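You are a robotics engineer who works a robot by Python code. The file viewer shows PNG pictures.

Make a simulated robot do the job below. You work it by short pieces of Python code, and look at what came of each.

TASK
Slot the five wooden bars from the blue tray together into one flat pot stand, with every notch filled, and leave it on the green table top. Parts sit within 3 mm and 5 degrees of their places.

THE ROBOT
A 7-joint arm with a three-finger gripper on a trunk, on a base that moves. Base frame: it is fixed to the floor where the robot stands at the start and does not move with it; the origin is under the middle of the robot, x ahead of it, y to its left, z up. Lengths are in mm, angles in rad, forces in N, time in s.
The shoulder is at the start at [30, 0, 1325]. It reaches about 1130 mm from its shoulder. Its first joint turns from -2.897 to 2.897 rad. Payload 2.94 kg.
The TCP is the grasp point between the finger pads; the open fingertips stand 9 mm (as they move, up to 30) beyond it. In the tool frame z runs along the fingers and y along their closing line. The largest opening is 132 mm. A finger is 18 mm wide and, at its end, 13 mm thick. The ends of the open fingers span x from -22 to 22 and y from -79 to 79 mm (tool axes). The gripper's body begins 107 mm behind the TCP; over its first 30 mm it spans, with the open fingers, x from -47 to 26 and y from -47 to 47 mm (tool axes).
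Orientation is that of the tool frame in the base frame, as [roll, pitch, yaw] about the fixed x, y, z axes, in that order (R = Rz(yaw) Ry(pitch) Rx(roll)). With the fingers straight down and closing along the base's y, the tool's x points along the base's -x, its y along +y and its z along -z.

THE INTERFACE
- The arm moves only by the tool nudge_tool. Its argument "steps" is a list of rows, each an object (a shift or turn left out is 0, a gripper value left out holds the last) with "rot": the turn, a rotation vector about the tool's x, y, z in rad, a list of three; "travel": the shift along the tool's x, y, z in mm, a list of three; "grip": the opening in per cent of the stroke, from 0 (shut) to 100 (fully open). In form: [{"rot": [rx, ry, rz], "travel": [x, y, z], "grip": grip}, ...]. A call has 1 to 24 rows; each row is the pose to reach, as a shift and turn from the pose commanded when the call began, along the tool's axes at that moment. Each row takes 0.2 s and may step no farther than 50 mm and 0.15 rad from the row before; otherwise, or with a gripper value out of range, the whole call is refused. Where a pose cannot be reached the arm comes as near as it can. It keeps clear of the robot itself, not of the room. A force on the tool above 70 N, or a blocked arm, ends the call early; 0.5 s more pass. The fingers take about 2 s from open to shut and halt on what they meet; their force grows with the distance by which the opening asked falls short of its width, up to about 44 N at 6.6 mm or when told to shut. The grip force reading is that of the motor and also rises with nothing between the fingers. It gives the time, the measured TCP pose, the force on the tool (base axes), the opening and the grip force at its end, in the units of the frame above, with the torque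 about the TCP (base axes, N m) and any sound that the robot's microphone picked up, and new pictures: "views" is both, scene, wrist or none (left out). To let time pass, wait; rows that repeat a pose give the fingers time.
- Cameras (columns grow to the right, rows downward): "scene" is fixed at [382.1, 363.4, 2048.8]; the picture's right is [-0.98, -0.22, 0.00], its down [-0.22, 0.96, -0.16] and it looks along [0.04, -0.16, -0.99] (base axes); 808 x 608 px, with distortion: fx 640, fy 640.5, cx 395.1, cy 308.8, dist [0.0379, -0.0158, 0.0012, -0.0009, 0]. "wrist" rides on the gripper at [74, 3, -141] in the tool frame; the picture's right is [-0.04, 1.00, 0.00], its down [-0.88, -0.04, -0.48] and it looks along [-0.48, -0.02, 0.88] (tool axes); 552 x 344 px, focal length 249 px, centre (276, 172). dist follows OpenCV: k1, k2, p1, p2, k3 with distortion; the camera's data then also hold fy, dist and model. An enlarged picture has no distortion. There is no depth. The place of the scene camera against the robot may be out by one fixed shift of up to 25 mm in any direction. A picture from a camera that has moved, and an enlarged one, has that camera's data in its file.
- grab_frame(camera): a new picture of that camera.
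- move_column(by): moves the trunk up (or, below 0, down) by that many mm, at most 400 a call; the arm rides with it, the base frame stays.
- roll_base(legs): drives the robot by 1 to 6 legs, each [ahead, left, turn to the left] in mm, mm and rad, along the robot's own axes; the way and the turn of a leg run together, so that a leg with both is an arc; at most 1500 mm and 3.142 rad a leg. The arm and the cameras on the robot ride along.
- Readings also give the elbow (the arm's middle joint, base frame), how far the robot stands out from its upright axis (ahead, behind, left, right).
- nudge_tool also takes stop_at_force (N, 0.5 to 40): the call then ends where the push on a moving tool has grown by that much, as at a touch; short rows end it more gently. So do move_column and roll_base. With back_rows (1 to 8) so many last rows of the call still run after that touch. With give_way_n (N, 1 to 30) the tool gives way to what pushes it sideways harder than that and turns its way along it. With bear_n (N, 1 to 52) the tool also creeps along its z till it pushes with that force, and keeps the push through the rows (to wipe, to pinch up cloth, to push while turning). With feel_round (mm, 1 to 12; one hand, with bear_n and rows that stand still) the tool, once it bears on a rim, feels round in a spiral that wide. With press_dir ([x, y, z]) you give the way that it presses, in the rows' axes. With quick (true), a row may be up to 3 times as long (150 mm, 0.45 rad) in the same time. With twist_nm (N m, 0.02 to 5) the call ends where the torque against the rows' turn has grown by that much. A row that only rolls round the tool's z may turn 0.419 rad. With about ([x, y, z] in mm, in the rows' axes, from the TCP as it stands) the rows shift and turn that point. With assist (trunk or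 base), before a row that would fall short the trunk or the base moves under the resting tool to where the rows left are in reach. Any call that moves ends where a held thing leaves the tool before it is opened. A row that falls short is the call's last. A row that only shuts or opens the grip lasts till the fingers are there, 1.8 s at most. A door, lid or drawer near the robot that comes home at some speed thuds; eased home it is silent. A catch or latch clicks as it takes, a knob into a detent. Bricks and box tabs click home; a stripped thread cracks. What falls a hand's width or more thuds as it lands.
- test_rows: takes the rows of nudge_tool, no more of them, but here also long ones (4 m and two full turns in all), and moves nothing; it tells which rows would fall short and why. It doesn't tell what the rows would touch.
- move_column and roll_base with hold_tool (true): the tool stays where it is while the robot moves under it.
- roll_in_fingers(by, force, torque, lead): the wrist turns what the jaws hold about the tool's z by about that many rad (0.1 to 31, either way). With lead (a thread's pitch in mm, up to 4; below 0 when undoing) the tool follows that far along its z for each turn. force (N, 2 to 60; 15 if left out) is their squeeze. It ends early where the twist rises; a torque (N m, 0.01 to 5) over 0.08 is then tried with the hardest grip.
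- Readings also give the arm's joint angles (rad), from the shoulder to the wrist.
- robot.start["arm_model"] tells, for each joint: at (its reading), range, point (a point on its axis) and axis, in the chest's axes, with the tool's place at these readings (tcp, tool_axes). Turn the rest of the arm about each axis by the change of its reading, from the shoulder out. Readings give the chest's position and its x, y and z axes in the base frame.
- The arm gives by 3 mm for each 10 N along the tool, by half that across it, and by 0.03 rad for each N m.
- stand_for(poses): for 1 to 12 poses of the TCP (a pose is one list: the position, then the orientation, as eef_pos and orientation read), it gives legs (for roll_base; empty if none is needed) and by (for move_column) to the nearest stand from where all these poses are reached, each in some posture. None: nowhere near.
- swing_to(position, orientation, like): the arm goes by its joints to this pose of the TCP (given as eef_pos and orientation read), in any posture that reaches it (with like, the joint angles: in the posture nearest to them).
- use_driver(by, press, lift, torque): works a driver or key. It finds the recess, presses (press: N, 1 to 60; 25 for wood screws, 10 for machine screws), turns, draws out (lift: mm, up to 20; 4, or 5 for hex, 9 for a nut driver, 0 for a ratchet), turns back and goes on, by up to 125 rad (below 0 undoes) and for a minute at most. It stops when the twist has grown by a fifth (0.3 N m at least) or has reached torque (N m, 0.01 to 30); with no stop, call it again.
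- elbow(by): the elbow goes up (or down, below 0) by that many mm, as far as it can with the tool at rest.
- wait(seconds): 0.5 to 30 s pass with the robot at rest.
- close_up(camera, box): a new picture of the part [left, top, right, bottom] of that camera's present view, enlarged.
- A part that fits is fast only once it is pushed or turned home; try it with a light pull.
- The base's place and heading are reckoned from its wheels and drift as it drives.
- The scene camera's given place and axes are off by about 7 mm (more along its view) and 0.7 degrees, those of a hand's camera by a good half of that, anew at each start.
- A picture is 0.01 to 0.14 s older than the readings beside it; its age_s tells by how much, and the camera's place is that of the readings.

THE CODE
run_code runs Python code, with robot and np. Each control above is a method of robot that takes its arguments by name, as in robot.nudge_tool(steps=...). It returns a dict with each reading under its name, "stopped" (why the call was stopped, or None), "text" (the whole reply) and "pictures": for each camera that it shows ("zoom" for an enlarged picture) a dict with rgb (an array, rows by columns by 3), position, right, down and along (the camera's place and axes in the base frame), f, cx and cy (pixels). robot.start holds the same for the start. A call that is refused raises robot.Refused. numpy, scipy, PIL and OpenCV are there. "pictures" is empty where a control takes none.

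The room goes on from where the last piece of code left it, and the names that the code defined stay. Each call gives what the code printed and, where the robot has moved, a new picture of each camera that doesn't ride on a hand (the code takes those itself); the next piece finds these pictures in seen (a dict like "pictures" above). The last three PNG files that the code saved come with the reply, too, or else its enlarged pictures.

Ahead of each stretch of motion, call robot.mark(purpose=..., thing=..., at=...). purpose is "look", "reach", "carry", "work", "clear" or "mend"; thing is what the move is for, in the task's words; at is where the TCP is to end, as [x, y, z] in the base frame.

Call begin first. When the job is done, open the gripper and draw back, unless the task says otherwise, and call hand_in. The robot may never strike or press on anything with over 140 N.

Request:
begin()

```text
The code runs in /workdir/runs/start0.
clock: 0.0
eef_pos: [432.5, -312.8, 1108.6]
orientation: [3.14, -0.003, -3.142]
ft_force: [0.0, -0.5, -0.5]
moment: [-0.04, -0.01, 0.01]
width: 132.2
gripper_force: 0.0
joint angles: [0.663, 0.209, 0.504, 1.784, 0.002, 0.642, -0.665]
elbow: [206.4, -138.6, 1686.7]
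trunk travel left (down, up): [-388.0, 152.0]
robot x, y, heading: [-0.6, -0.5, -0.0]
stands out: [500.0, 270.0, 279.0, 401.0]
chest position: [5.6, -2.6, 1323.2]
chest axes: [[1.0, 0.0, -0.0036], [0.0, 1.0, 0.0014], [0.0036, -0.0014, 1.0]]
at 0 s; pictures: scene
```

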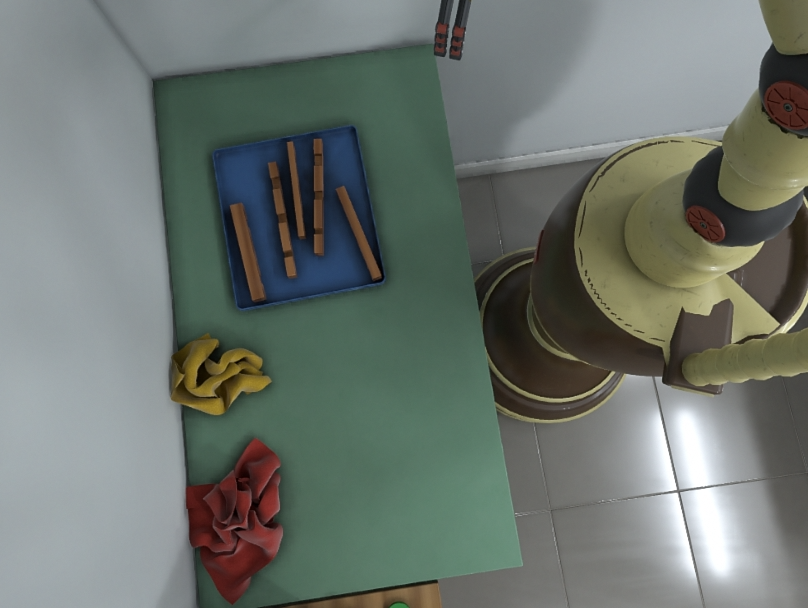

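```python
import numpy as np, json
from PIL import Image
print({k:(v if k!='pictures' else list(v)) for k,v in robot.start.items()})
r=robot.close_up(camera='scene',box=[200,115,400,315])
z=r['pictures']['zoom']; print(r['text']); print({k:v for k,v in z.items() if k!='rgb'}, z['rgb'].shape)
Image.fromarray(z['rgb']).save('z0.png')
Z0=z
r=robot.grab_frame(camera='wrist'); w=r['pictures']['wrist']; Image.fromarray(w['rgb']).save('w0.png'); print({k:v for k,v in w.items() if k!='rgb'})
W0=w
```

```text
{'stopped': None, 'text': 'clock: 0.0\neef_pos: [432.5, -312.8, 1108.6]\norientation: [3.14, -0.003, -3.142]\nft_force: [0.0, -0.5, -0.5]\nmoment: [-0.04, -0.01, 0.01]\nwidth: 132.2\ngripper_force: 0.0\njoint angles: [0.663, 0.209, 0.504, 1.784, 0.002, 0.642, -0.665]\nelbow: [206.4, -138.6, 1686.7]\ntrunk travel left (down, up): [-388.0, 152.0]\nrobot x, y, heading: [-0.6, -0.5, -0.0]\nstands out: [500.0, 270.0, 279.0, 401.0]\nchest position: [5.6, -2.6, 1323.2]\nchest axes: [[1.0, 0.0, -0.0036], [0.0, 1.0, 0.0014], [0.0036, -0.0014, 1.0]]', 'clock': 0.0, 'eef_pos': [432.5, -312.8, 1108.6], 'orientation': [3.14, -0.003, -3.142], 'ft_force': [0.0, -0.5, -0.5], 'moment': [-0.04, -0.01, 0.01], 'width': 132.2, 'gripper_force': 0.0, 'joint angles': [0.663, 0.209, 0.504, 1.784, 0.002, 0.642, -0.665], 'elbow': [206.4, -138.6, 1686.7], 'trunk travel left (down, up)': [-388.0, 152.0], 'robot x, y, heading': [-0.6, -0.5, -0.0], 'stands out': [500.0, 270.0, 279.0, 401.0], 'chest position': [5.6, -2.6, 1323.2], 'chest axes': [[1.0, 0.0, -0.0036], [0.0, 1.0, 0.0014], [0.0036, -0.0014, 1.0]], 'pictures': ['scene', 'wrist'], 'arm_model': {'at': [0.66392, 0.20926, 0.50388, 1.7839, 0.00192, 0.64228, -0.66532], 'range': [[-2.86234, 2.86234], [-1.46608, 2.05949], [-0.45379, 1.65806], [0.03491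, 2.56563], [-2.86234, 2.86234], [-2.00713, 2.00713], [-3.00197, 3.00197]], 'point': [[25.9, 1.6, -176.8], [25.3, 1.9, 1.2], [61.1, -26.5, 220.1], [200.6, -135.8, 362.6], [289.5, -205.3, 282.4], [423.2, -309.5, 58.6], [423.6, -309.6, -11.4]], 'axis': [[0.0036, -0.0014, -1.0], [0.6161, 0.7876, 0.0011], [0.6161, 0.7876, 0.0011], [0.6161, 0.7876, 0.0011], [0.476, -0.3713, -0.7972], [0.6174, 0.7867, 0.0023], [0.006, -0.0018, -1.0]], 'slides': [False, False, False, False, False, False, False], 'tcp': [424.8, -310.0, -209.4], 'tool_axes': [[-1.0, 0.0, -0.006], [0.0, 1.0, -0.0018], [0.006, -0.0018, -1.0]]}}
3.06 times; it has an f, cx and cy of its own
{'position': array([ 382.1,  363.4, 2048.8]), 'right': array([-0.9759, -0.2183,  0.    ]), 'down': array([-0.2154,  0.9628, -0.1631]), 'along': array([ 0.0356, -0.1592, -0.9866]), 'f': 1955.2, 'cx': 693.1, 'cy': 590.1, 'age_s': 0.04} (609, 808, 3)
{'position': array([ 357.9, -310. , 1249.9]), 'right': array([0.0437, 0.9991, 0.0021]), 'down': array([ 0.8796, -0.0395,  0.474 ]), 'along': array([ 0.4736, -0.0188, -0.8806]), 'f': 248.8, 'cx': 276.0, 'cy': 172.0, 'age_s': 0.025}
at 0 s; pictures: z0.png, w0.png
```

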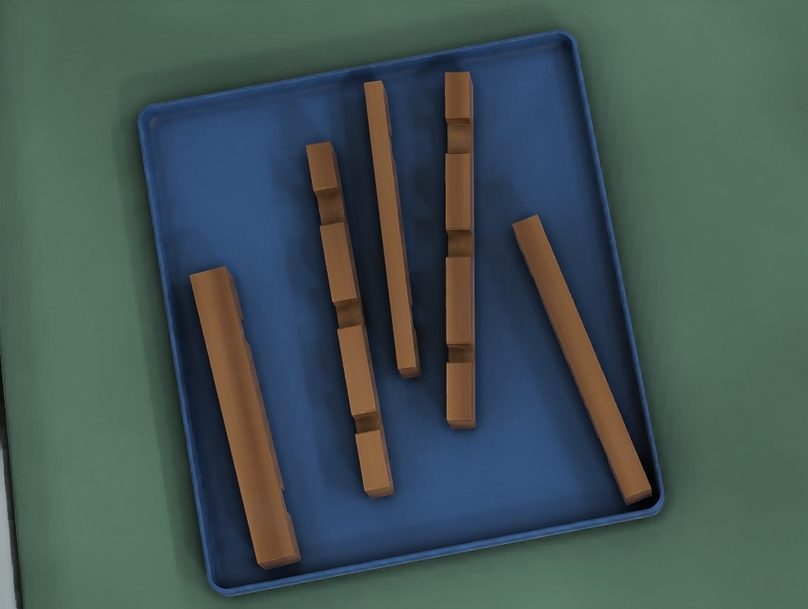

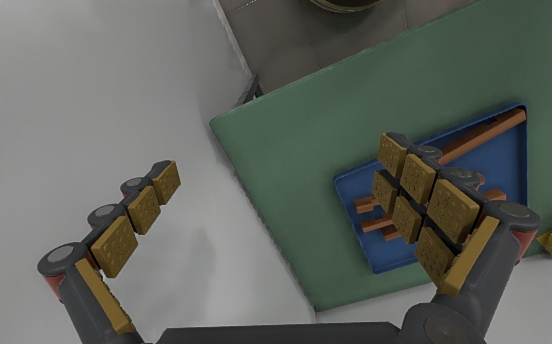

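```python
def zoom(cam,box,name=None):
    r=robot.close_up(camera=cam,box=box); z=r['pictures']['zoom']
    if name: Image.fromarray(z['rgb']).save(name)
    print(r['text'], z['rgb'].shape, z['f'],z['cx'],z['cy'])
    return z
Z1=zoom('scene',[240,125,374,226],'z1.png')
Z2=zoom('scene',[215,205,349,306],'z2.png')
Z3=zoom('scene',[270,185,404,286],'z3.png')
```

```text
6.05 times; it has an f, cx and cy of its own (609, 808, 3) 3869.1 934.6 1108.0
6.04 times; it has an f, cx and cy of its own (609, 808, 3) 3864.3 1084.5 625.9
6.04 times; it has an f, cx and cy of its own (609, 808, 3) 3864.3 754.0 746.6
at 0 s; pictures: z1.png, z2.png, z3.png
```

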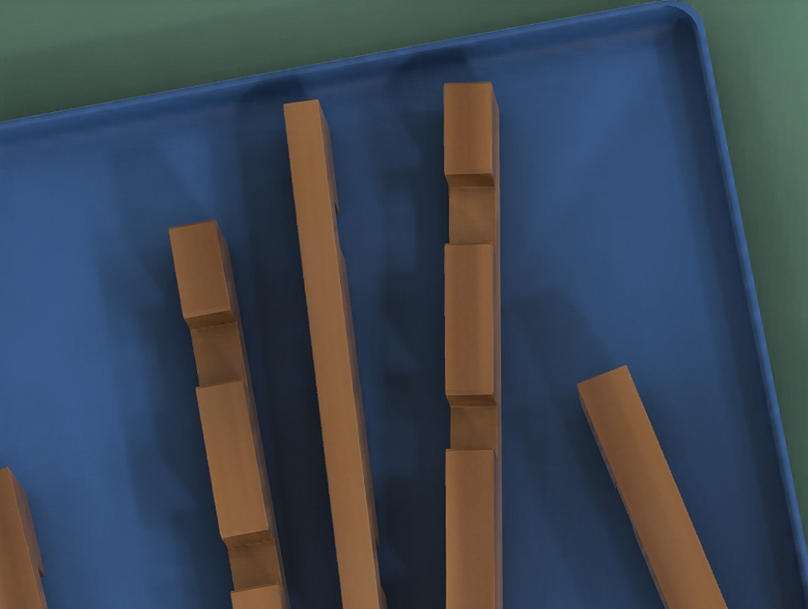

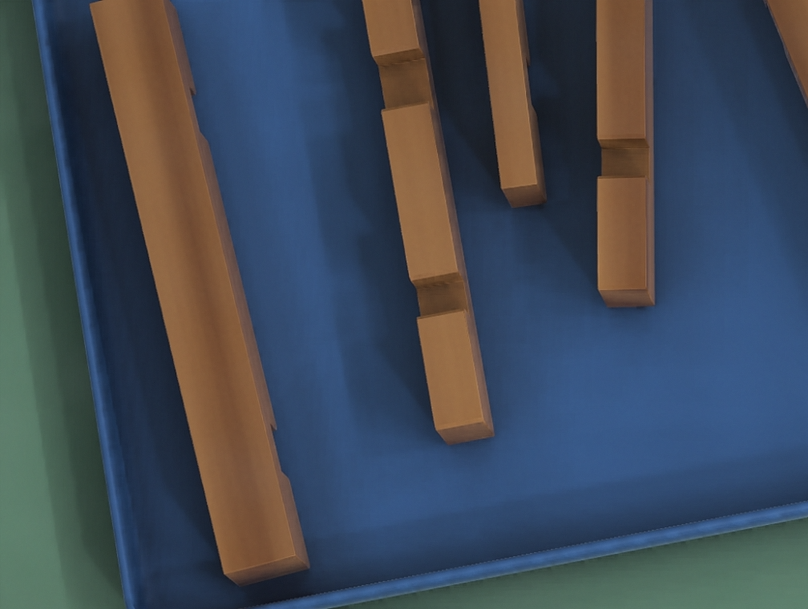

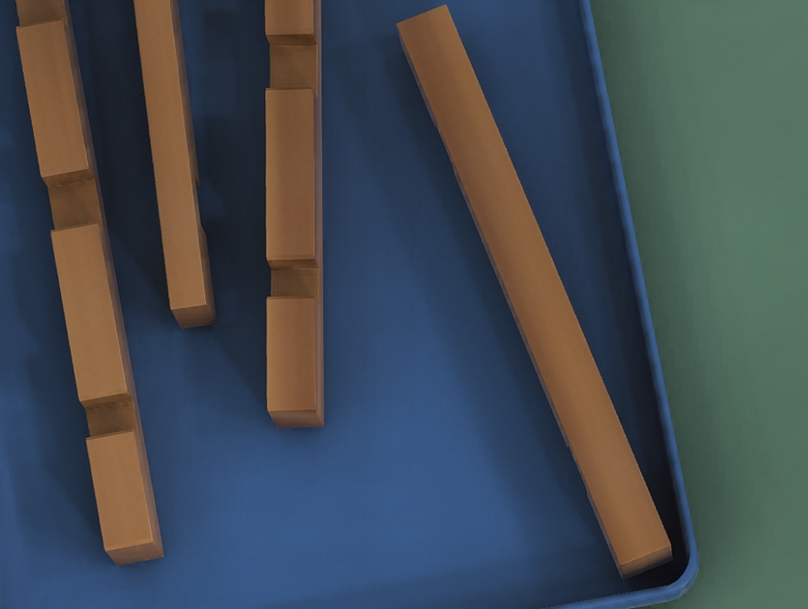

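```python
import cv2
from scipy.spatial.transform import Rotation as Rot
S0=robot.start['pictures']['scene']
print({k:v for k,v in S0.items() if k!='rgb'})
def ray(p,u,v):
    if 'dist' in p and p['dist'] is not None:
        K=np.array([[p['f'],0,p['cx']],[0,p.get('fy',p['f']),p['cy']],[0,0,1]])
        x,y=cv2.undistortPoints(np.array([[[u,v]]],float),K,np.array(p['dist'],float))[0,0]
    else:
        x=(u-p['cx'])/p['f']; y=(v-p['cy'])/p['f']
    d=p['along']+x*p['right']+y*p['down']
    return np.array(p['position'],float),d/np.linalg.norm(d)
def onz(p,u,v,z):
    o,d=ray(p,u,v); return o+d*(z-o[2])/d[2]
def proj(p,X):
    d=np.array(X,float)-p['position']; z=d@p['along']
    return np.stack([p['cx']+p['f']*(d@p['right'])/z, p['cy']+p['f']*(d@p['down'])/z],-1)
def tri(*obs):
    A=np.zeros((3,3));b=np.zeros(3);rs=[ray(*o) for o in obs]
    for o,d in rs:
        M=np.eye(3)-np.outer(d,d);A+=M;b+=M@o
    X=np.linalg.solve(A,b)
    return X,[float(np.linalg.norm(np.cross(X-o,d))) for o,d in rs]
np.set_printoptions(precision=3,suppress=True,linewidth=160)
print(tri((S0,435,44),(W0,210,121)))
print(tri((S0,153,79),(W0,316,311)))
WZ1=zoom('wrist',[320,160,460,280],'wz1.png')
WZ2=zoom('wrist',[420,90,552,190],'wz2.png')
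WZ3=zoom('wrist',[170,80,290,160],'wz3.png')
```

```text
{'position': array([ 382.1,  363.4, 2048.8]), 'right': array([-0.9759, -0.2183,  0.    ]), 'down': array([-0.2154,  0.9628, -0.1631]), 'along': array([ 0.0356, -0.1592, -0.9866]), 'f': 640.0, 'cx': 395.1, 'cy': 308.8, 'fy': 640.5, 'dist': array([ 0.0379, -0.0158,  0.0012, -0.0009,  0.    ]), 'model': 'radial', 'age_s': 0.04}
(array([ 481.638, -434.804,  776.055]), [14.341206449148611, 14.341206449148515])
(array([1032.486, -213.887,  808.875]), [16.91338671827258, 16.913386718272395])
2.87 times; it has an f, cx and cy of its own (344, 552, 3) 713.3 -50.8 34.4
3.44 times; it has an f, cx and cy of its own (344, 552, 3) 855.9 -397.4 282.1
4.30 times; it has an f, cx and cy of its own (344, 552, 3) 1069.9 473.8 395.6
at 0 s; pictures: wz1.png, wz2.png, wz3.png
```

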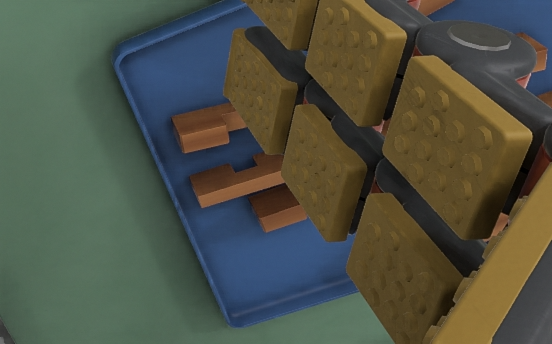

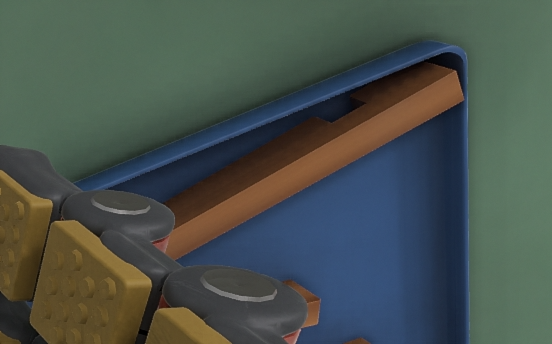

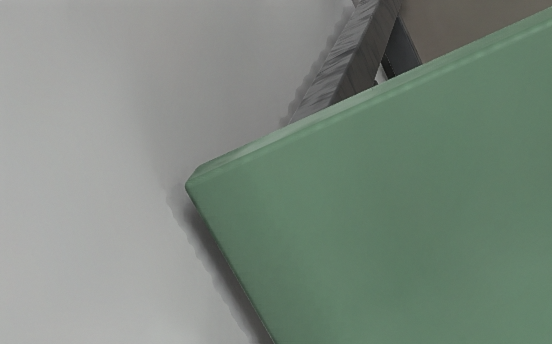

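```python
print(tri((Z0,571,33),(WZ1,114,55)))
print(tri((Z0,141,108),(WZ1,230,327)))
print(tri((Z0,662,513),(WZ2,463,46)))
print('bar pts')
print(tri((Z1,491,83),(WZ1,171,116)), tri((Z1,491,83),(WZ1,181,131)))
print(tri((Z1,444,84),(WZ1,184,153)))
print(tri((Z1,284,104),(WZ1,202,208)))
print(tri((Z1,169,229),(WZ1,266,231)))
print(tri((Z3,620,566),(WZ2,463,100)))
print(tri((Z3,670,546),(WZ2,457,70)))
zt=820
bars={'A':[(Z1,444,84),(Z1,491,83),(Z3,317,410),(Z3,267,411)],
'B':[(Z1,169,229),(Z1,217,221),(Z3,152,542),(Z3,104,551)],
'thin':[(Z1,284,104),(Z1,318,100),(Z3,205,304),(Z3,170,309)],
'mid':[(Z3,396,24),(Z3,446,5),(Z3,670,546),(Z3,620,566)],
'wide':[(Z2,90,4),(Z0,225,266),(Z2,293,557),(Z2,223,574)]}
for k,v in bars.items():
    P=np.array([onz(*o,zt) for o in v]);c=P.mean(0);d=(P[2]+P[3]-P[0]-P[1])/2
    print(k,c,np.linalg.norm(d),np.degrees(np.arctan2(d[1],d[0])),np.linalg.norm(P[0]-P[1]),np.linalg.norm(P[2]-P[3]))
for uv in [(435,44),(153,79),(522,566),(198,608),(272,380),(283,470),(213,152),(354,126),(385,284),(237,309)]:
    print(uv,onz(S0,*uv,795))
for o in [(Z1,468,83),(Z1,468,175),(Z1,468,244),(Z1,469,395),(Z1,469,450),(Z3,291,260),(Z3,291,297),(Z3,292,411)]:
    print(onz(*o,zt), np.linalg.norm(onz(*o,zt)-onz(Z1,468,83,zt)))
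```

```text
(array([ 601.609, -197.889,  811.767]), [13.642854002278401, 13.64285400227845])
(array([865.94 , -82.088, 825.51 ]), [15.979063194207784, 15.979063194208013])
(array([466.318, 118.16 , 817.027]), [9.431867314739739, 9.43186731473968])
bar pts
(array([ 659.082, -153.723,  811.819]), [10.22245868777383, 10.222458687773889]) (array([ 658.162, -149.407,  827.61 ]), [13.279019881761405, 13.279019881761359])
(array([ 673.807, -145.574,  831.043]), [14.834884939637046, 14.834884939637108])
(array([ 723.645, -126.834,  833.925]), [15.386611198495338, 15.386611198495284])
(array([749.812, -75.174, 833.84 ]), [14.73927424707045, 14.739274247070552])
(array([490.104, 116.567, 830.36 ]), [9.221634178007704, 9.221634178007518])
(array([475.257, 106.949, 830.438]), [8.601712160800998, 8.601712160800963])
A [627.206 -26.153 820.   ] 238.25163693104636 104.09404158867788 15.819489963770321 16.34760931988231
B [686.672  36.151 820.   ] 237.68259451275136 113.42120158122043 16.21630418872882 15.810967639784565
thin [674.669 -30.157 820.   ] 198.29565054086257 110.44532452095764 11.487235676196766 11.581739534630294
mid [531.588  29.975 820.   ] 198.95276645953356 124.87491435302606 17.816936186533827 17.52461713219451
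wide [737.192 115.908 820.   ] 198.77161437477756 117.43867115099448 23.60248822673084 23.10979432965214
(435, 44) [ 468.776 -412.556  795.   ]
(153, 79) [1027.511 -203.88   795.   ]
(522, 566) [ 93.031 579.599 795.   ]
(198, 608) [657.24  778.293 795.   ]
(272, 380) [630.365 350.157 795.   ]
(283, 470) [567.299 509.865 795.   ]
(213, 152) [864.514 -76.404 795.   ]
(354, 126) [ 594.65  -195.943  795.   ]
(385, 284) [457.997 116.503 795.   ]
(237, 309) [732.743 229.715 795.   ]
[ 656.093 -141.903  820.   ] 0.0
[ 648.327 -110.137  820.   ] 32.70182326804
[642.545 -86.482 820.   ] 57.053005318416886
[629.688 -35.29  820.   ] 109.83364792179688
[625.166 -16.787 820.   ] 128.8816454418595
[610.61   39.961 820.   ] 187.46556129431073
[607.622  52.19  820.   ] 200.05400454288971
[598.157  89.55  820.   ] 238.5939509610491
at 0 s; pictures: none, as the robot has not moved
```

```python
from scipy.spatial.transform import Slerp
last=dict(robot.start)
LOG=[]
def pose(r=None):
    r=r or last
    return np.array(r['eef_pos'],float),Rot.from_euler('xyz',r['orientation']).as_matrix()
def Rdown(deg):
    a=np.radians(deg); x=np.array([np.cos(a),np.sin(a),0]); z=np.array([0,0,-1.]); return np.stack([x,np.cross(z,x),z],1)
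def show(r):
    p,R=pose(r)
    print('t',r['clock'],'pos',p,'yaw %.2f'%np.degrees(np.arctan2(R[1,0],R[0,0])),'zax',R[:,2],'F',r['ft_force'],'M',r['moment'],'w',r['width'],'gf',r['gripper_force'],'stop',r['stopped'])
    extra=[l for l in r['text'].split('\n') if l.split(':')[0] not in robot.start]
    if extra: print(extra)
def nudge(rows,**kw):
    global last
    r=robot.nudge_tool(steps=rows,**kw); last=r; LOG.append(r); show(r); return r
def plan(wps,R1=None,grip=None,v=170,rad=40,rspan=(0,1),gspan=None,n=None,w=0.55):
    """rows along a corner-rounded polyline from the measured pose, eased at both ends"""
    p0,R0=pose()
    if R1 is None: R1=R0
    P=[p0]+[np.array(q,float) for q in wps]
    pts=[P[0]]
    for i in range(1,len(P)-1):
        a,b,c=P[i-1],P[i],P[i+1]
        la,lc=np.linalg.norm(b-a),np.linalg.norm(c-b)
        s=b+(a-b)/la*min(rad,la*0.5); e=b+(c-b)/lc*min(rad,lc*0.5)
        for t in np.linspace(0,1,15): pts.append((1-t)**2*s+2*t*(1-t)*b+t*t*e)
    pts.append(P[-1]); pts=np.array(pts)
    S=np.r_[0,np.cumsum(np.linalg.norm(np.diff(pts,axis=0),axis=1))]; L=S[-1]
    rv=Rot.from_matrix(R0.T@R1).as_rotvec()
    if n is None: n=int(min(24,max(3,np.ceil(1.5*L/(v*0.2)),np.ceil(1.5*np.linalg.norm(rv)/(rspan[1]-rspan[0])/(w*0.2)))))
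    rows=[]; g0=last['width']/1.322
    for k in range(1,n+1):
        t=k/n; s=t*t*(3-2*t)
        q=np.array([np.interp(s*L,S,pts[:,j]) for j in range(3)])
        u=float(np.clip((s-rspan[0])/(rspan[1]-rspan[0]),0,1))
        row={'travel':(R0.T@(q-p0)).tolist(),'rot':(rv*u).tolist()}
        if grip is not None and (gspan is None or s>=gspan): row['grip']=float(grip)
        rows.append(row)
    return rows
def tiles(cam,boxes):
    return [robot.close_up(camera=cam,box=[float(b) for b in bx])['pictures']['zoom'] for bx in boxes]
def wsnap(k=3):
    full=robot.grab_frame(camera='wrist')['pictures']['wrist']
    bx=[[552*i/k,344*j/k,552*(i+1)/k,344*(j+1)/k] for j in range(k) for i in range(k)]
    T=tiles('wrist',bx)
    f=full['f']*k; W,H=552*k,344*k
    m=dict(full); m.update(f=f,cx=W/2,cy=H/2)
    img=np.zeros((H,W,3),np.uint8)
    for t in T:
        s=f/t['f']
        # pixel centres at +0.5
        M=np.array([[s,0,W/2-0.5-s*(t['cx']-0.5)],[0,s,H/2-0.5-s*(t['cy']-0.5)]])
        wi=cv2.warpAffine(t['rgb'],M,(W,H),flags=cv2.INTER_CUBIC,borderMode=cv2.BORDER_REPLICATE)
        mk=cv2.warpAffine(np.ones(t['rgb'].shape[:2],np.float32),M,(W,H))>0.3
        img[mk]=wi[mk]
    m['rgb']=img; m['tiles']=T; m['full']=full; m['tcp']=pose(); m['width']=last['width']
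    return m
V={}
V['start']=wsnap(3)
print([(t['f'],t['cx'],t['cy']) for t in V['start']['tiles']])
rows=plan([[612,-5,1060],[617,5,1000]],Rdown(104),grip=30,rad=120)
print(robot.test_rows(steps=rows)['text'])
robot.mark(purpose='reach',thing='first long wooden bar in the blue tray',at=[619,5,835])
r=nudge(rows)
V['a1']=wsnap(3)
Image.fromarray(V['a1']['rgb']).save('a1.png')
```

```text
[(746.2, 827.8, 515.9), (746.2, 276.0, 515.9), (746.2, -275.8, 515.9), (746.4, 828.0, 172.0), (746.4, 276.0, 172.0), (746.4, -276.0, 172.0), (746.2, 827.8, -171.9), (746.2, 276.0, -171.9), (746.2, -275.8, -171.9)]
every row is in reach
t 4.9 pos [ 613.9    4.8 1002.4] yaw 104.16 zax [ 0.003 -0.001 -1.   ] F [0.4, -0.5, 0.6] M [0.0, -0.01, -0.01] w 39.6 gf 0.0 stop None
["joints allow a turn about the tool's z of: [1.571, -4.189]"]
at 5 s; pictures: scene, a1.png
```

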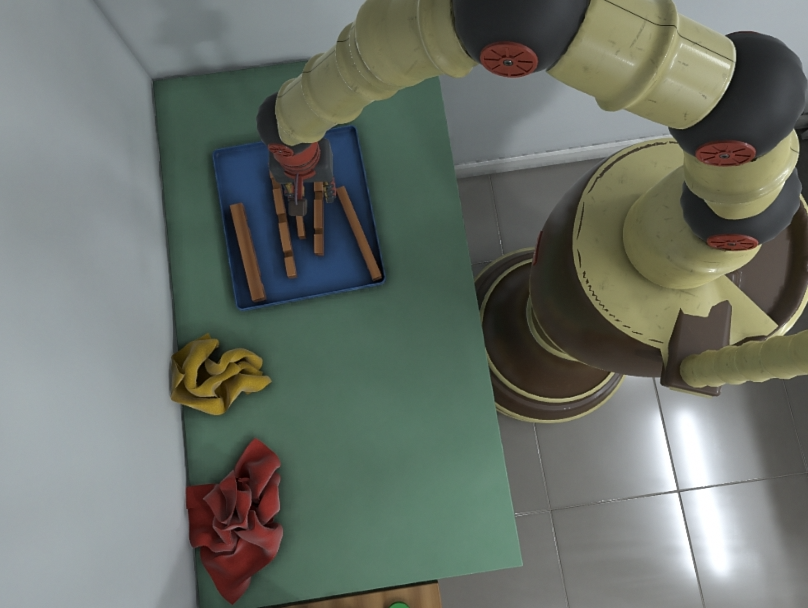

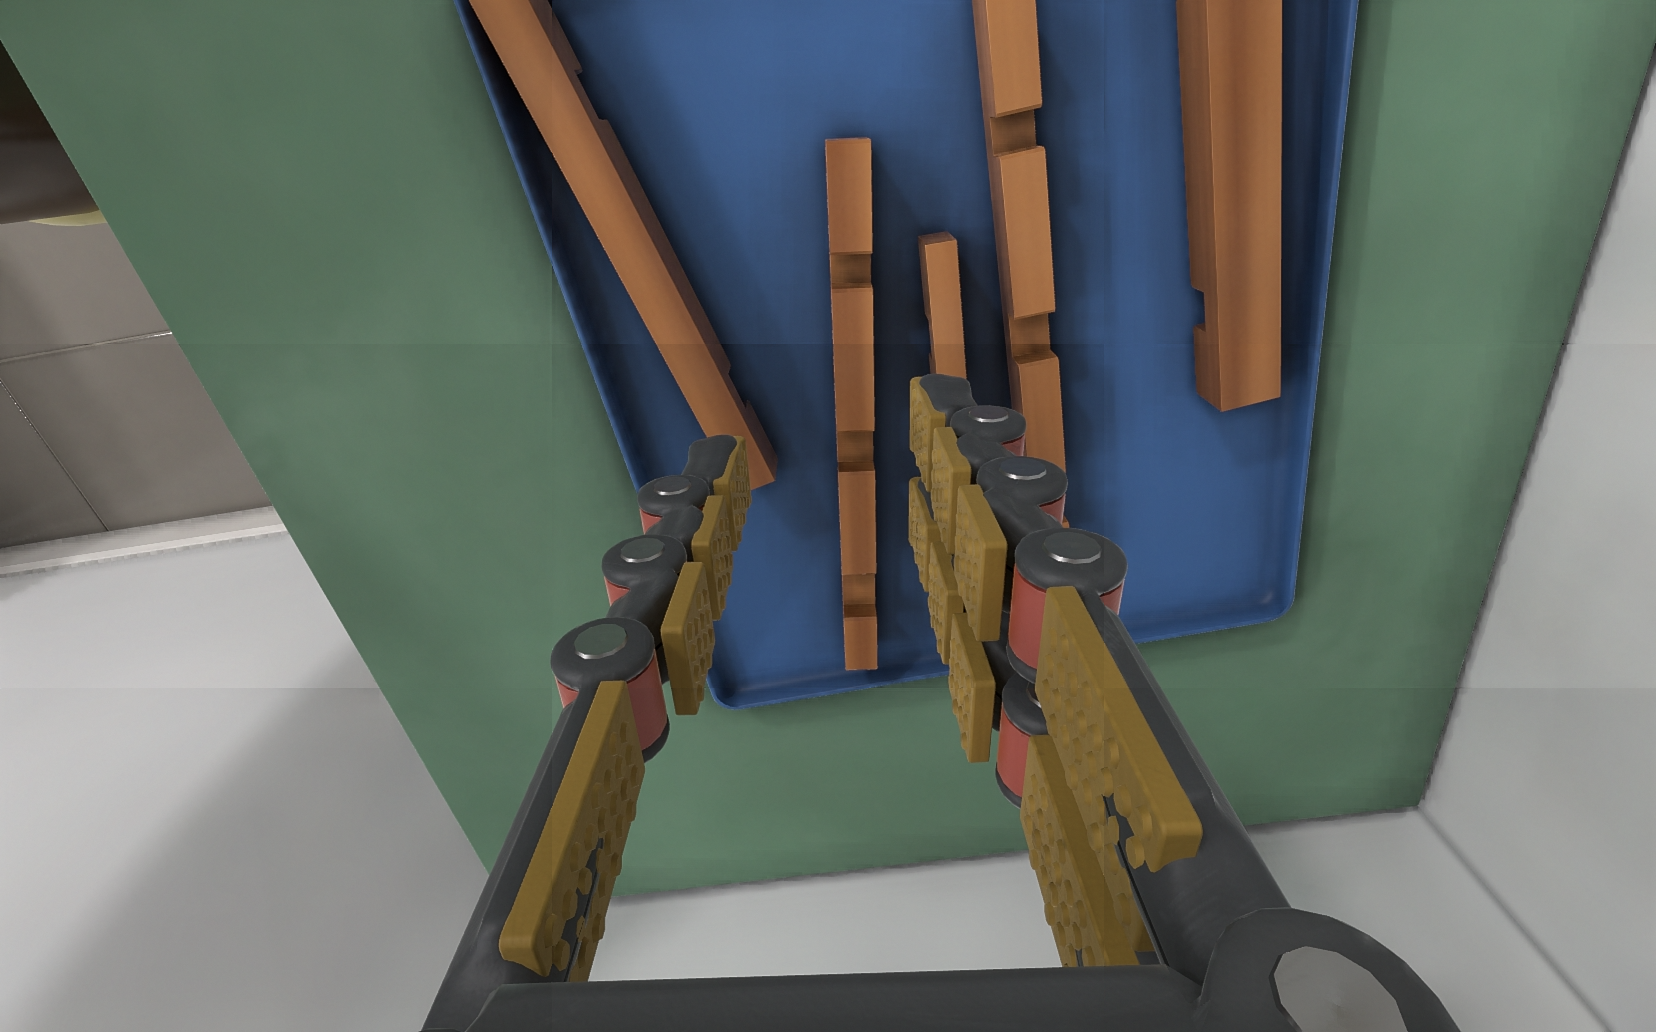

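```python
V['a1']=wsnap(6)
im=V['a1']['rgb']
Image.fromarray(im[150:1100,1550:2650]).save('c1.png')
Image.fromarray(im[0:1100,900:1650]).save('c2.png')
p,R=pose(); f=V['a1']
print(R.T@(f['position']-p),R.T@f['right'],R.T@f['down'],R.T@f['along'])
p,R=V['start']['tcp']; f=V['start']
print(R.T@(f['position']-p),R.T@f['right'],R.T@f['down'],R.T@f['along'])
print(last['text'])
print([t['position'] for t in V['a1']['tiles'][:4]])
SZa1=zoom('scene',[240,130,374,231],'s1.png')
```

```text
[  75.238    3.539 -140.342] [-0.042  0.999  0.002] [-0.879 -0.035 -0.476] [-0.475 -0.022  0.879]
[  75.025    2.994 -141.071] [-0.043  0.999 -0.001] [-0.878 -0.038 -0.477] [-0.476 -0.02   0.879]
clock: 4.9
eef_pos: [613.9, 4.8, 1002.4]
orientation: [3.139, 0.002, 1.818]
ft_force: [0.4, -0.5, 0.6]
moment: [0.0, -0.01, -0.01]
width: 39.6
gripper_force: 0.0
joint angles: [-0.007, 0.496, 0.536, 1.543, -0.002, 0.559, 1.332]
elbow: [350.7, 2.1, 1599.9]
joints allow a turn about the tool's z of: [1.571, -4.189]
trunk travel left (down, up): [-388.0, 152.0]
robot x, y, heading: [-0.6, -0.5, -0.0]
stands out: [665.0, 270.0, 284.0, 270.0]
chest position: [7.7, 1.6, 1322.9]
chest axes: [[1.0, 0.0, -0.0053], [0.0, 1.0, -0.0009], [0.0053, 0.0009, 1.0]]
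[array([ 598.5,   78.8, 1142.6]), array([ 598.5,   78.8, 1142.6]), array([ 598.5,   78.8, 1142.6]), array([ 598.5,   78.8, 1142.6])]
6.05 times; it has an f, cx and cy of its own (609, 808, 3) 3870.6 935.1 1078.1
at 5 s; pictures: c1.png, c2.png, s1.png
```

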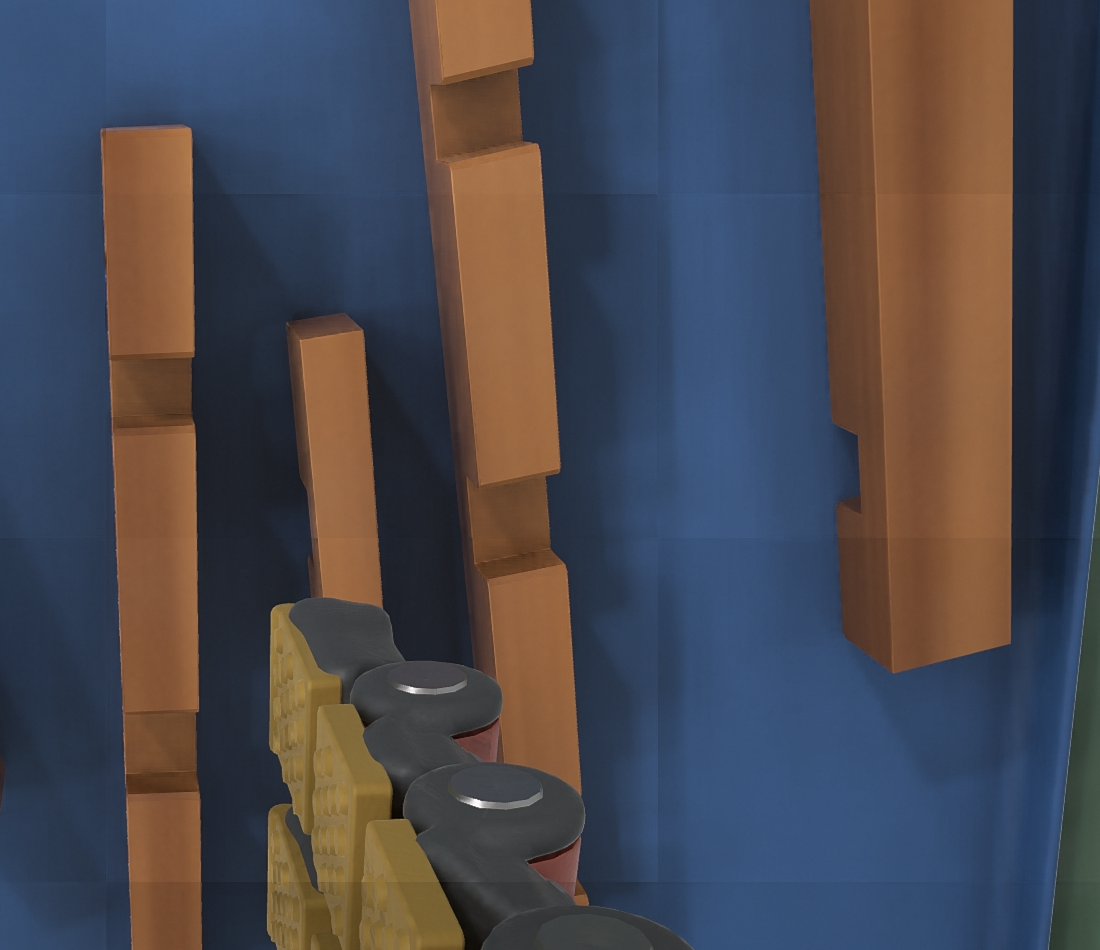

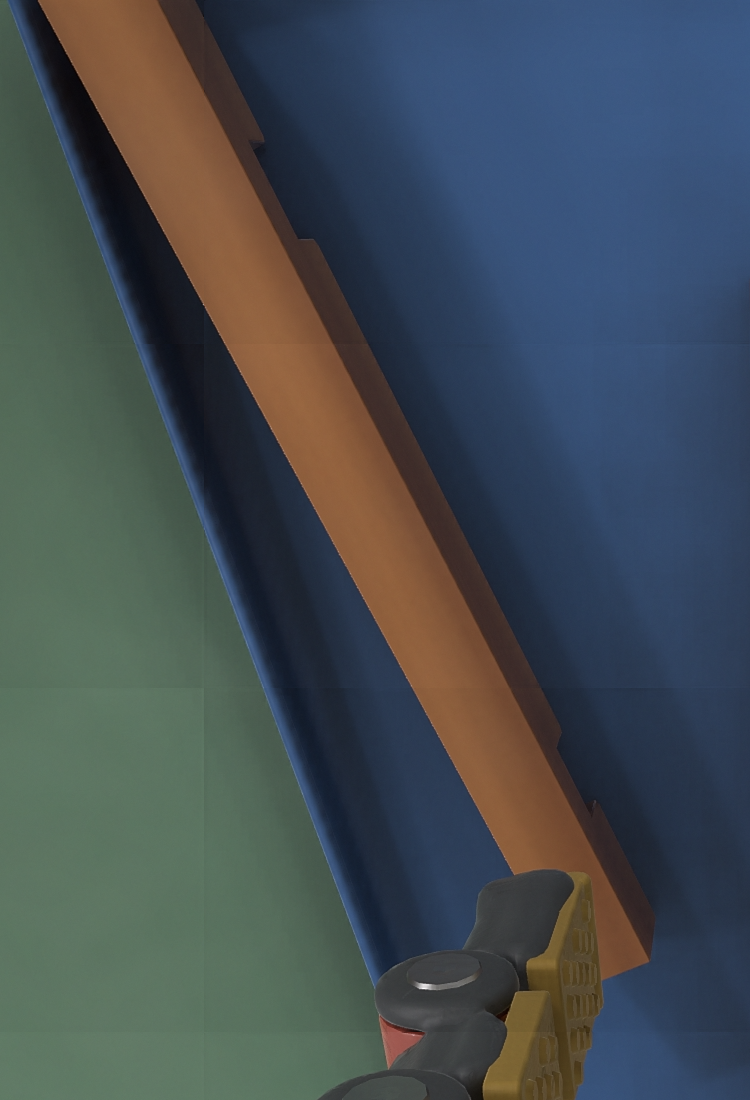

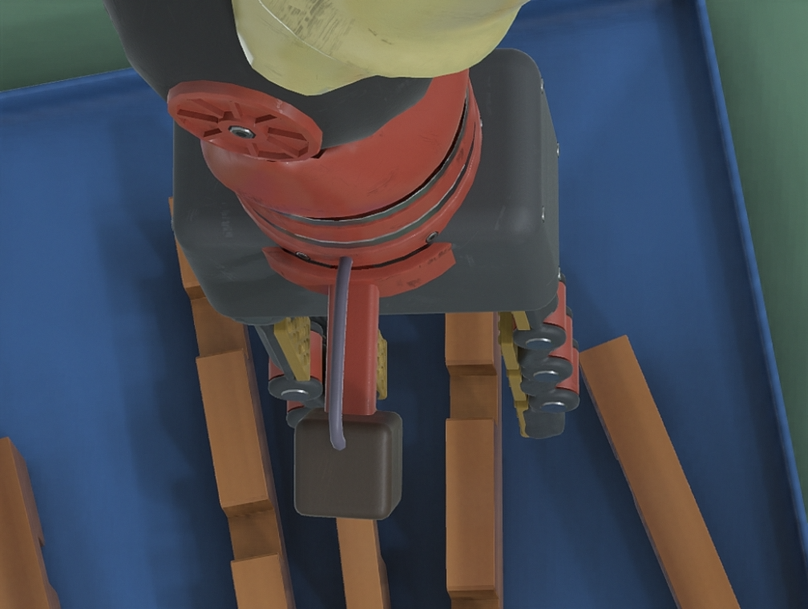

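```python
from scipy.optimize import least_squares
from scipy.ndimage import map_coordinates, gaussian_filter1d
def camR(p):
    M=np.stack([p['right'],p['down'],p['along']],1); U,_,Vt=np.linalg.svd(M); return U@Vt
def corr(p,c):
    if '_R' not in p: p['_R']=camR(p)
    R=p['_R']; R2=R@Rot.from_rotvec(np.array(c[3:6])*1e-3).as_matrix()
    return dict(position=p['position']+R@np.array(c[:3]),right=R2[:,0],down=R2[:,1],along=R2[:,2],f=p['f'],cx=p['cx'],cy=p['cy'],rgb=p['rgb'])
a=V['a1']
pts=[[(a,871*2,139*2),(Z3,267,411)],[(a,826*2,141*2),(Z3,317,410)],[(a,877*2,668*2),(Z1,444,84),(WZ1,184,153)],[(a,846*2,669*2),(Z1,491,83),(WZ1,181,131)],
[(a,2442,822),(Z0,225,266)],[(a,2561,793),(Z2,90,4)],[(a,1850,488),(Z3,205,304)],[(a,1914,480),(Z3,170,309)],[(a,1548,962),(Z3,396,24)],
[(Z3,620,566),(WZ2,463,100)],[(Z3,670,546),(WZ2,457,70)],[(Z1,284,104),(WZ1,202,208)],[(Z1,169,229),(WZ1,266,231)]]
isS=lambda p:p['position'][2]>2000
def res(x):
    cs,cw,z=x[:6],x[6:12],x[12]; o=[cs[:3]/15,cs[3:]/10,cw[:3]/2.5,cw[3:]/5]
    for i,ob in enumerate(pts):
        X=np.r_[x[13+2*i:15+2*i],z]
        for p,u,v in ob: o.append((proj(corr(p,cs if isS(p) else cw),X)-[u,v])/1.5)
    return np.concatenate(o)
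x0=np.r_[np.zeros(12),825,np.concatenate([onz(*ob[0],825)[:2] for ob in pts])]
s=least_squares(res,x0); print(s.x[:13],np.sqrt(np.mean(s.fun[12:]**2)))
cs,cw,zt=s.x[:6],s.x[6:12],s.x[12]
init={}
for k,v in bars.items():
    P=np.array([onz(corr(o[0],cs),o[1],o[2],zt) for o in v]);c=P.mean(0);d=(P[2]+P[3]-P[0]-P[1])/2
    init[k]=[c[0],c[1],np.degrees(np.arctan2(d[1],d[0]))]
    print(k,c,np.linalg.norm(d),init[k][2],np.linalg.norm(P[0]-P[1]),np.linalg.norm(P[2]-P[3]))
def onside(p,u,v,b,yoff):
    c=np.r_[b[:2],0];t=np.radians(b[2]);ex=np.array([np.cos(t),np.sin(t),0]);ey=np.array([-np.sin(t),np.cos(t),0])
    o,d=ray(p,u,v);X=o+d*((c+ey*yoff-o)@ey)/(d@ey);return np.array([(X-c)@ex,X[2]-zt])
ac=corr(a,cw)
for uv in [(843,633),(838,503),(861,513),(858,434),(833,424),(892,672)]: print(onside(ac,uv[0]+1550,uv[1]+150,init['wide'],11.6))
for uv in [(264,142),(254,152),(297,239),(315,239),(561,733),(556,748),(590,815),(595,800),(654,912)]: print(onside(ac,uv[0]+900,uv[1],init['mid'],-8.7))
```

```text
[ -5.159 -16.003 -14.746   8.008  -1.604  -0.956   0.729   0.422   0.775  -0.438   1.844   0.191 850.212] 0.4863340078352544
A [637.611 -44.032 850.212] 237.12671844401495 104.21622729378355 15.713395811439934 16.2125684907982
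B [696.493  17.949 850.212] 236.48680057389953 113.54601300614503 16.1016508978195 15.674157981659622
thin [684.759 -47.977 850.212] 197.43735237222168 110.56540118612864 11.409347944864797 11.487794644641617
mid [542.581  11.789 850.212] 197.78649469374596 124.91732747136712 17.683782985257388 17.371343765136878
wide [746.385  97.261 850.212] 197.64801341779497 117.58267735781814 23.421120575657675 22.902825646017426
[-98.304 -23.593]
[-68.301 -22.971]
[-67.523 -12.016]
[-51.075 -11.931]
[-51.516 -23.58 ]
[-98.703  -0.319]
[ 67.642 -19.968]
[ 65.591 -10.077]
[51.042 -9.397]
[ 50.909 -21.577]
[-50.843 -20.181]
[-51.003 -10.289]
[-67.08  -10.357]
[-67.37  -20.484]
[-97.721 -22.912]
at 5 s; pictures: none, as the robot has not moved
```

```python
from scipy.sparse import lil_matrix
DN=['Ll','Wl','H','n1','n2','n3','w1','w2','w3','dl','cl','Lc','Wt','Wm','Ww','m1','m2','wn','dc','cc']
D0=dict(Ll=237,Wl=16,H=24,n1=74,n2=0,n3=-74,w1=12,w2=18,w3=24,dl=12,cl=1.2,Lc=197.6,Wt=11.5,Wm=17.5,Ww=23.4,m1=59.2,m2=-59.2,wn=16.5,dc=12,cc=1.0)
def profile(k,d):
    D=dict(zip(DN,d)); H=D['H']
    if k in 'AB':
        L,W=D['Ll'],D['Wl']; P=[(-L/2,-H),(L/2,-H),(L/2,0)]; c=D['cl']
        for n,w in [(D['n1'],D['w1']),(D['n2'],D['w2']),(D['n3'],D['w3'])]:
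            P+=[(n+w/2+c,0),(n+w/2,-c),(n+w/2,-D['dl']),(n-w/2,-D['dl']),(n-w/2,-c),(n-w/2-c,0)]
        P+=[(-L/2,0)]
    else:
        L,W=D['Lc'],D[{'thin':'Wt','mid':'Wm','wide':'Ww'}[k]]; P=[(-L/2,-H)]; c=D['cc']; w=D['wn']
        for n in [D['m2'],D['m1']]:
            P+=[(n-w/2-c,-H),(n-w/2,-H+c),(n-w/2,-H+D['dc']),(n+w/2,-H+D['dc']),(n+w/2,-H+c),(n+w/2+c,-H)]
        P+=[(L/2,-H),(L/2,0),(-L/2,0)]
    return np.array(P),W
def verts(k,d):
    P,W=profile(k,d); n=len(P)
    return np.r_[np.c_[P[:,0],np.full(n,W/2),P[:,1]],np.c_[P[:,0],np.full(n,-W/2),P[:,1]]]
def edges(k,d):
    P,W=profile(k,d); n=len(P); T=np.roll(P,-1,0)-P; N=np.c_[T[:,1],0*T[:,0],-T[:,0]]; N/=np.linalg.norm(N,axis=1)[:,None]
    E=[]
    for i in range(n):
        j=(i+1)%n
        E+=[(i,j,N[i],np.array([0,1.,0])),(n+i,n+j,N[i],np.array([0,-1.,0])),(i,n+i,N[i],N[i-1])]
    return E
def boxes(k,d,s=0.0):
    D=dict(zip(DN,d));H=D['H'];P,W=profile(k,d)
    if k in 'AB':
        L=D['Ll'];xs=[-L/2,D['n3']-D['w3']/2,D['n3']+D['w3']/2,D['n2']-D['w2']/2,D['n2']+D['w2']/2,D['n1']-D['w1']/2,D['n1']+D['w1']/2,L/2]
        B=[(-L/2,L/2,-H,-D['dl'])];c=D['cl']
        for i in range(0,8,2): B+=[(xs[i],xs[i+1],-H,-c),(xs[i]+c,xs[i+1]-c,-H,0)]
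    else:
        L=D['Lc'];w=D['wn']/2;xs=[-L/2,D['m2']-w,D['m2']+w,D['m1']-w,D['m1']+w,L/2]
        B=[(-L/2,L/2,-H+D['dc'],0)];c=D['cc']
        for i in range(0,6,2): B+=[(xs[i],xs[i+1],-H+c,0),(xs[i]+c,xs[i+1]-c,-H,0)]
    return [(np.array([b[0]+s,-W/2+s,b[2]+s]),np.array([b[1]-s,W/2-s,b[3]-s])) for b in B]
def bR(q): # q: x,y,z(top),yaw deg,pitch deg,roll deg
    return Rot.from_euler('xyz',[q[5],q[4],q[3]],degrees=True).as_matrix()
def hidden(X,C,objs,d,own):
    hid=np.zeros(len(X),bool)
    for i,(k,q) in enumerate(objs):
        R=bR(q);x=(X-q[:3])@R;c=(C-q[:3])@R;dd=c-x;dd[np.abs(dd)<1e-9]=1e-9
        for lo,hi in boxes(k,d,0.01 if i==own else -0.7):
            t0=(lo-x)/dd;t1=(hi-x)/dd
            tn=np.minimum(t0,t1).max(1);tf=np.maximum(t0,t1).min(1)
            hid|=(tf>tn)&(tf>0)&(tn<1)
    return hid
def iswood(c): return (c[...,0]>c[...,1]*1.22)&(c[...,1]>c[...,2]*0.95)&(c[...,0]>c[...,1]+9)&((c[...,0]-c[...,1])>0.95*(c[...,1]-c[...,2]))&((c[...,0]<90)|((c[...,0]-c[...,1])<3.2*(c[...,1]-c[...,2])))
def isbg(c): return (c[...,2]>c[...,0]*1.25+2)|(c[...,1]>c[...,0]*1.18+2)
def measure(cam,objs,d,rng=6,step=9,crease=True):
    img=cam['rgb'];Hh,Ww=img.shape[:2];out=[]
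    for oi,(k,q) in enumerate(objs):
        R=bR(q);Vw=verts(k,d)@R.T+q[:3];U=proj(cam,Vw);rows=[]
        zc=(Vw-cam['position'])@cam['along']
        for i,j,n1,n2 in edges(k,d):
            if min(zc[i],zc[j])<20: continue
            l=np.linalg.norm(U[i]-U[j])
            if l<10: continue
            v=cam['position']-Vw[i];f1,f2=(R@n1)@v>0,(R@n2)@v>0
            if not(f1 or f2): continue
            sil=f1!=f2
            m=int(min(max(1,(l-8)/step),60));ts=(5+(l-10)*(np.arange(m)+.5)/m)/l
            t2=(U[j]-U[i])/l;nn=np.array([-t2[1],t2[0]])
            mid=(Vw[i]+Vw[j])/2
            if (proj(cam,mid+0.1*R@(n1+n2))-proj(cam,mid))@nn<0: nn=-nn
            rows+=[(i,j,t,nn[0],nn[1],sil) for t in ts]
        if not rows: out.append(None);continue
        A=np.array(rows);I,J=A[:,0].astype(int),A[:,1].astype(int);t=A[:,2:3];N=A[:,3:5];sil=A[:,5]>0
        X=Vw[I]*(1-t)+Vw[J]*t;u=proj(cam,X)
        ok=(u[:,0]>rng+3)&(u[:,0]<Ww-rng-3)&(u[:,1]>rng+3)&(u[:,1]<Hh-rng-3)&~hidden(X,cam['position'],objs,d,oi)
        I,J,t,N,sil,u=I[ok],J[ok],t[ok],N[ok],sil[ok],u[ok]
        if len(I)==0: out.append(None);continue
        ss=np.arange(-rng-5,rng+5.01,0.5);T=np.c_[-N[:,1],N[:,0]]
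        G=u[:,None,None,:]+ss[None,:,None,None]*N[:,None,None,:]+np.arange(-3,3.1,1.5)[None,None,:,None]*T[:,None,None,:]-0.5
        pr=np.stack([map_coordinates(img[...,c],[G[...,1],G[...,0]],order=1,mode='nearest',output=np.float32).mean(2) for c in range(3)],-1)
        g=gaussian_filter1d(pr,1.8,axis=1,order=1)*2;gm=np.linalg.norm(g,axis=2)
        n=len(ss);idx=np.arange(10,n-10)
        pk=(gm[:,idx]>=gm[:,idx-1])&(gm[:,idx]>gm[:,idx+1])
        wi=iswood(pr[:,idx-7]);bo=isbg(pr[:,idx+8]);wo=iswood(pr[:,idx+7])
        s1=np.where(pk&wi&bo&sil[:,None]&(gm[:,idx]>4)&((g[:,idx,0]-g[:,idx,2])<-2),gm[:,idx]/(1+(ss[idx]/(rng*.5))**2),0)
        s2=np.where(pk&wi&wo&(gm[:,idx]>4.5)&(np.abs(ss[idx])<=min(rng,5))&crease,gm[:,idx]/(1+(ss[idx]/3)**2),0)
        h1=s1.max(1)>0;h2=s2.max(1)>0
        b=np.where(h1,s1.argmax(1),s2.argmax(1))+10;ar=np.arange(len(b))
        y0,y1,y2=gm[ar,b-1],gm[ar,b],gm[ar,b+1];off=ss[b]+0.5*np.clip(0.5*(y0-y2)/(y0-2*y1+y2-1e-9),-1,1)
        ok=h1|h2
        out.append(dict(I=I[ok],J=J[ok],t=t[ok],N=N[ok],u=(u+N*off[:,None])[ok],w=np.where(h1,1,0.5)[ok],sil=h1[ok]) if ok.any() else None)
    return out
def eres(cam,k,q,d,m,bias=0):
    Vw=verts(k,d)@bR(q).T+q[:3];X=Vw[m['I']]*(1-m['t'])+Vw[m['J']]*m['t']
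    return (((proj(cam,X)-m['u'])*m['N']).sum(1)+bias*m['sil'])*m['w']
def overlay(cam,objs,d,ms=None,name=None,crop=None,scale=1):
    im=cam['rgb'].copy()
    for oi,(k,q) in enumerate(objs):
        Vw=verts(k,d)@bR(q).T+q[:3]
        for i,j,_,_ in edges(k,d):
            n=int(max(2,np.linalg.norm(Vw[i]-Vw[j])*1.0));X=Vw[i]+np.linspace(0,1,n)[:,None]*(Vw[j]-Vw[i])
            u=np.floor(proj(cam,X[~hidden(X,cam['position'],objs,d,oi)])).astype(int)
            u=u[(u[:,0]>=0)&(u[:,0]<im.shape[1])&(u[:,1]>=0)&(u[:,1]<im.shape[0])];im[u[:,1],u[:,0]]=255
        if ms and ms[oi] is not None:
            for u,s in zip(ms[oi]['u'],ms[oi]['sil']): cv2.circle(im,(int(u[0]),int(u[1])),1,(0,255,0) if s else (255,0,255),-1)
    if crop: im=im[crop[1]:crop[3],crop[0]:crop[2]]
    if scale!=1: im=cv2.resize(im,None,fx=scale,fy=scale,interpolation=cv2.INTER_AREA if scale<1 else cv2.INTER_CUBIC)
    Image.fromarray(im).save(name)
# parameter store: name -> [value, prior mean, prior sigma]
PS={}
def par(n,v,s,m=None): PS[n]=[np.array(v,float),np.array(v if m is None else m,float),np.array(s,float)*np.ones(len(v))]
par('d',[D0[k] for k in DN],[5,1,2,3,3,3,1,1,1,1,.3,5,1,1,1,3,3,1,1,.3])
par('cs',cs,[15]*3+[10]*3,np.zeros(6));par('cw',cw,[2.5]*3+[5]*3,np.zeros(6));par('ztray',[zt],20);par('bias',[0,0],0.5)
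for k in init: par('tray_'+k,init[k],[20,20,10])
OBJ={'tray_'+k:(k,(lambda k:lambda g:np.r_[g('tray_'+k)[:2],g('ztray')[0],g('tray_'+k)[2],0,0])(k),['tray_'+k,'ztray']) for k in init}
VIEWS={}
val=lambda n:PS[n][0]
def addview(n,pic,objs,jit=(0.08,0.15)):
    VIEWS[n]=dict(pic=pic,objs=list(objs),ms=None)
    if isS(pic): par('j_'+n,np.zeros(6),[1e-3]*3+[0.05,0.05,0.01])
    else: par('j_'+n,np.zeros(6),[jit[0]]*3+[jit[1]]*3)
def vcam(n,g=val):
    p=VIEWS[n]['pic'];return corr(p,g('cs' if isS(p) else 'cw')+g('j_'+n))
def vobjs(n,g=val): return [(OBJ[o][0],OBJ[o][1](g)) for o in VIEWS[n]['objs']]
def vres(n,g):
    v=VIEWS[n];cam=vcam(n,g);b=g('bias')[0 if isS(v['pic']) else 1]
    o=[eres(cam,k,q,g('d'),m,b) for (k,q),m in zip(vobjs(n,g),v['ms']) if m is not None]
    return np.concatenate(o) if o else np.zeros(0)
def vdeps(n):
    v=VIEWS[n];return set(['d','bias','cs' if isS(v['pic']) else 'cw','j_'+n]+[p for o in v['objs'] for p in OBJ[o][2]])
def solve(views,free,rngs=(8,4,3),sig=1.2,quiet=False,remeasure=None):
    off={};n=0
    for f in free: off[f]=n;n+=len(PS[f][0])
    for rng in rngs:
        for v in views:
            if remeasure is None or v in remeasure or VIEWS[v]['ms'] is None:
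                VIEWS[v]['ms']=measure(vcam(v),vobjs(v),val('d'),rng,crease=rng<=6)
        for it in range(4):
            A=np.zeros((n,n));b=np.zeros(n);c=max(0.7,rng/4)
            for f in free:
                x,m,s=PS[f];i=np.arange(len(x))+off[f];A[i,i]+=1/s**2;b[i]+=(x-m)/s**2
            for v in views:
                r0=vres(v,val)
                if len(r0)==0: continue
                cols=[];ix=[]
                for f in vdeps(v)&set(free):
                    for i in range(len(PS[f][0])):
                        PS[f][0][i]+=1e-4;cols.append((vres(v,val)-r0)/1e-4);PS[f][0][i]-=1e-4;ix.append(off[f]+i)
                if not ix: continue
                J=np.array(cols).T;w=1/(1+(r0/c)**2)/sig**2
                A[np.ix_(ix,ix)]+=J.T@(J*w[:,None]);b[ix]+=J.T@(w*r0)
            dx=-np.linalg.solve(A,b)
            for f in free: PS[f][0]+=dx[off[f]:off[f]+len(PS[f][0])]
    sd=np.sqrt(np.diag(np.linalg.inv(A)))
    if not quiet:
        print('fit:',' '.join('%s n%d %.2f;'%(v,len(r),np.median(np.abs(r)) if len(r) else 0) for v in views for r in [vres(v,val)]))
    return {f:sd[off[f]:off[f]+len(PS[f][0])] for f in free}
def report(sd,names=None):
    for f in names or sd:
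        if f=='d': print(' '.join('%s %.2f(%.2f)'%t for t in zip(DN,val('d'),sd['d'])))
        elif names or not f.startswith('j_'): print(f,val(f),'+-',sd[f])
TR=['tray_'+k for k in init]
for n,p in [('Z1',Z1),('Z2',Z2),('Z3',Z3),('a1',V['a1']),('start',V['start'])]: addview(n,p,TR)
sd=solve(list(VIEWS),list(PS));report(sd)
overlay(vcam('a1'),vobjs('a1'),val('d'),VIEWS['a1']['ms'],'o1.png',[1400,100,2650,1400])
overlay(vcam('Z2'),vobjs('Z2'),val('d'),VIEWS['Z2']['ms'],'o2.png')
overlay(vcam('start'),vobjs('start'),val('d'),VIEWS['start']['ms'],'o3.png',[1000,280,1656,800],2)
```

```text
fit: Z1 n448 0.08; Z2 n433 0.09; Z3 n530 0.07; a1 n1024 0.08; start n168 0.13;
Ll 236.44(1.06) Wl 15.75(0.09) H 23.14(0.17) n1 73.79(0.35) n2 -0.34(0.11) n3 -74.44(0.35) w1 12.50(0.12) w2 18.49(0.15) w3 24.61(0.23) dl 11.90(0.18) cl 1.12(0.08) Lc 197.33(0.88) Wt 11.76(0.08) Wm 17.68(0.10) Ww 23.60(0.12) m1 59.46(0.34) m2 -59.20(0.29) wn 16.64(0.25) dc 11.89(0.17) cc 0.98(0.29)
cs [ -5.002 -18.988 -15.084   4.909  -2.25    0.032] +- [3.334 3.841 4.949 2.301 1.786 3.64 ]
cw [-0.135 -0.08   0.538  1.167  5.183  3.202] +- [1.389 1.79  2.247 0.9   1.84  3.257]
ztray [850.971] +- [2.792]
bias [0.228 0.378] +- [0.093 0.142]
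tray_A [637.722 -43.005 104.106] +- [0.911 0.854 0.21 ]
tray_B [696.655  18.739 113.647] +- [1.072 1.046 0.21 ]
tray_thin [684.57  -46.772 110.625] +- [0.849 0.796 0.212]
tray_mid [542.679  12.779 124.928] +- [1.277 1.247 0.211]
tray_wide [746.315  97.971 117.752] +- [1.365 1.371 0.211]
at 5 s; pictures: o1.png, o2.png, o3.png
```

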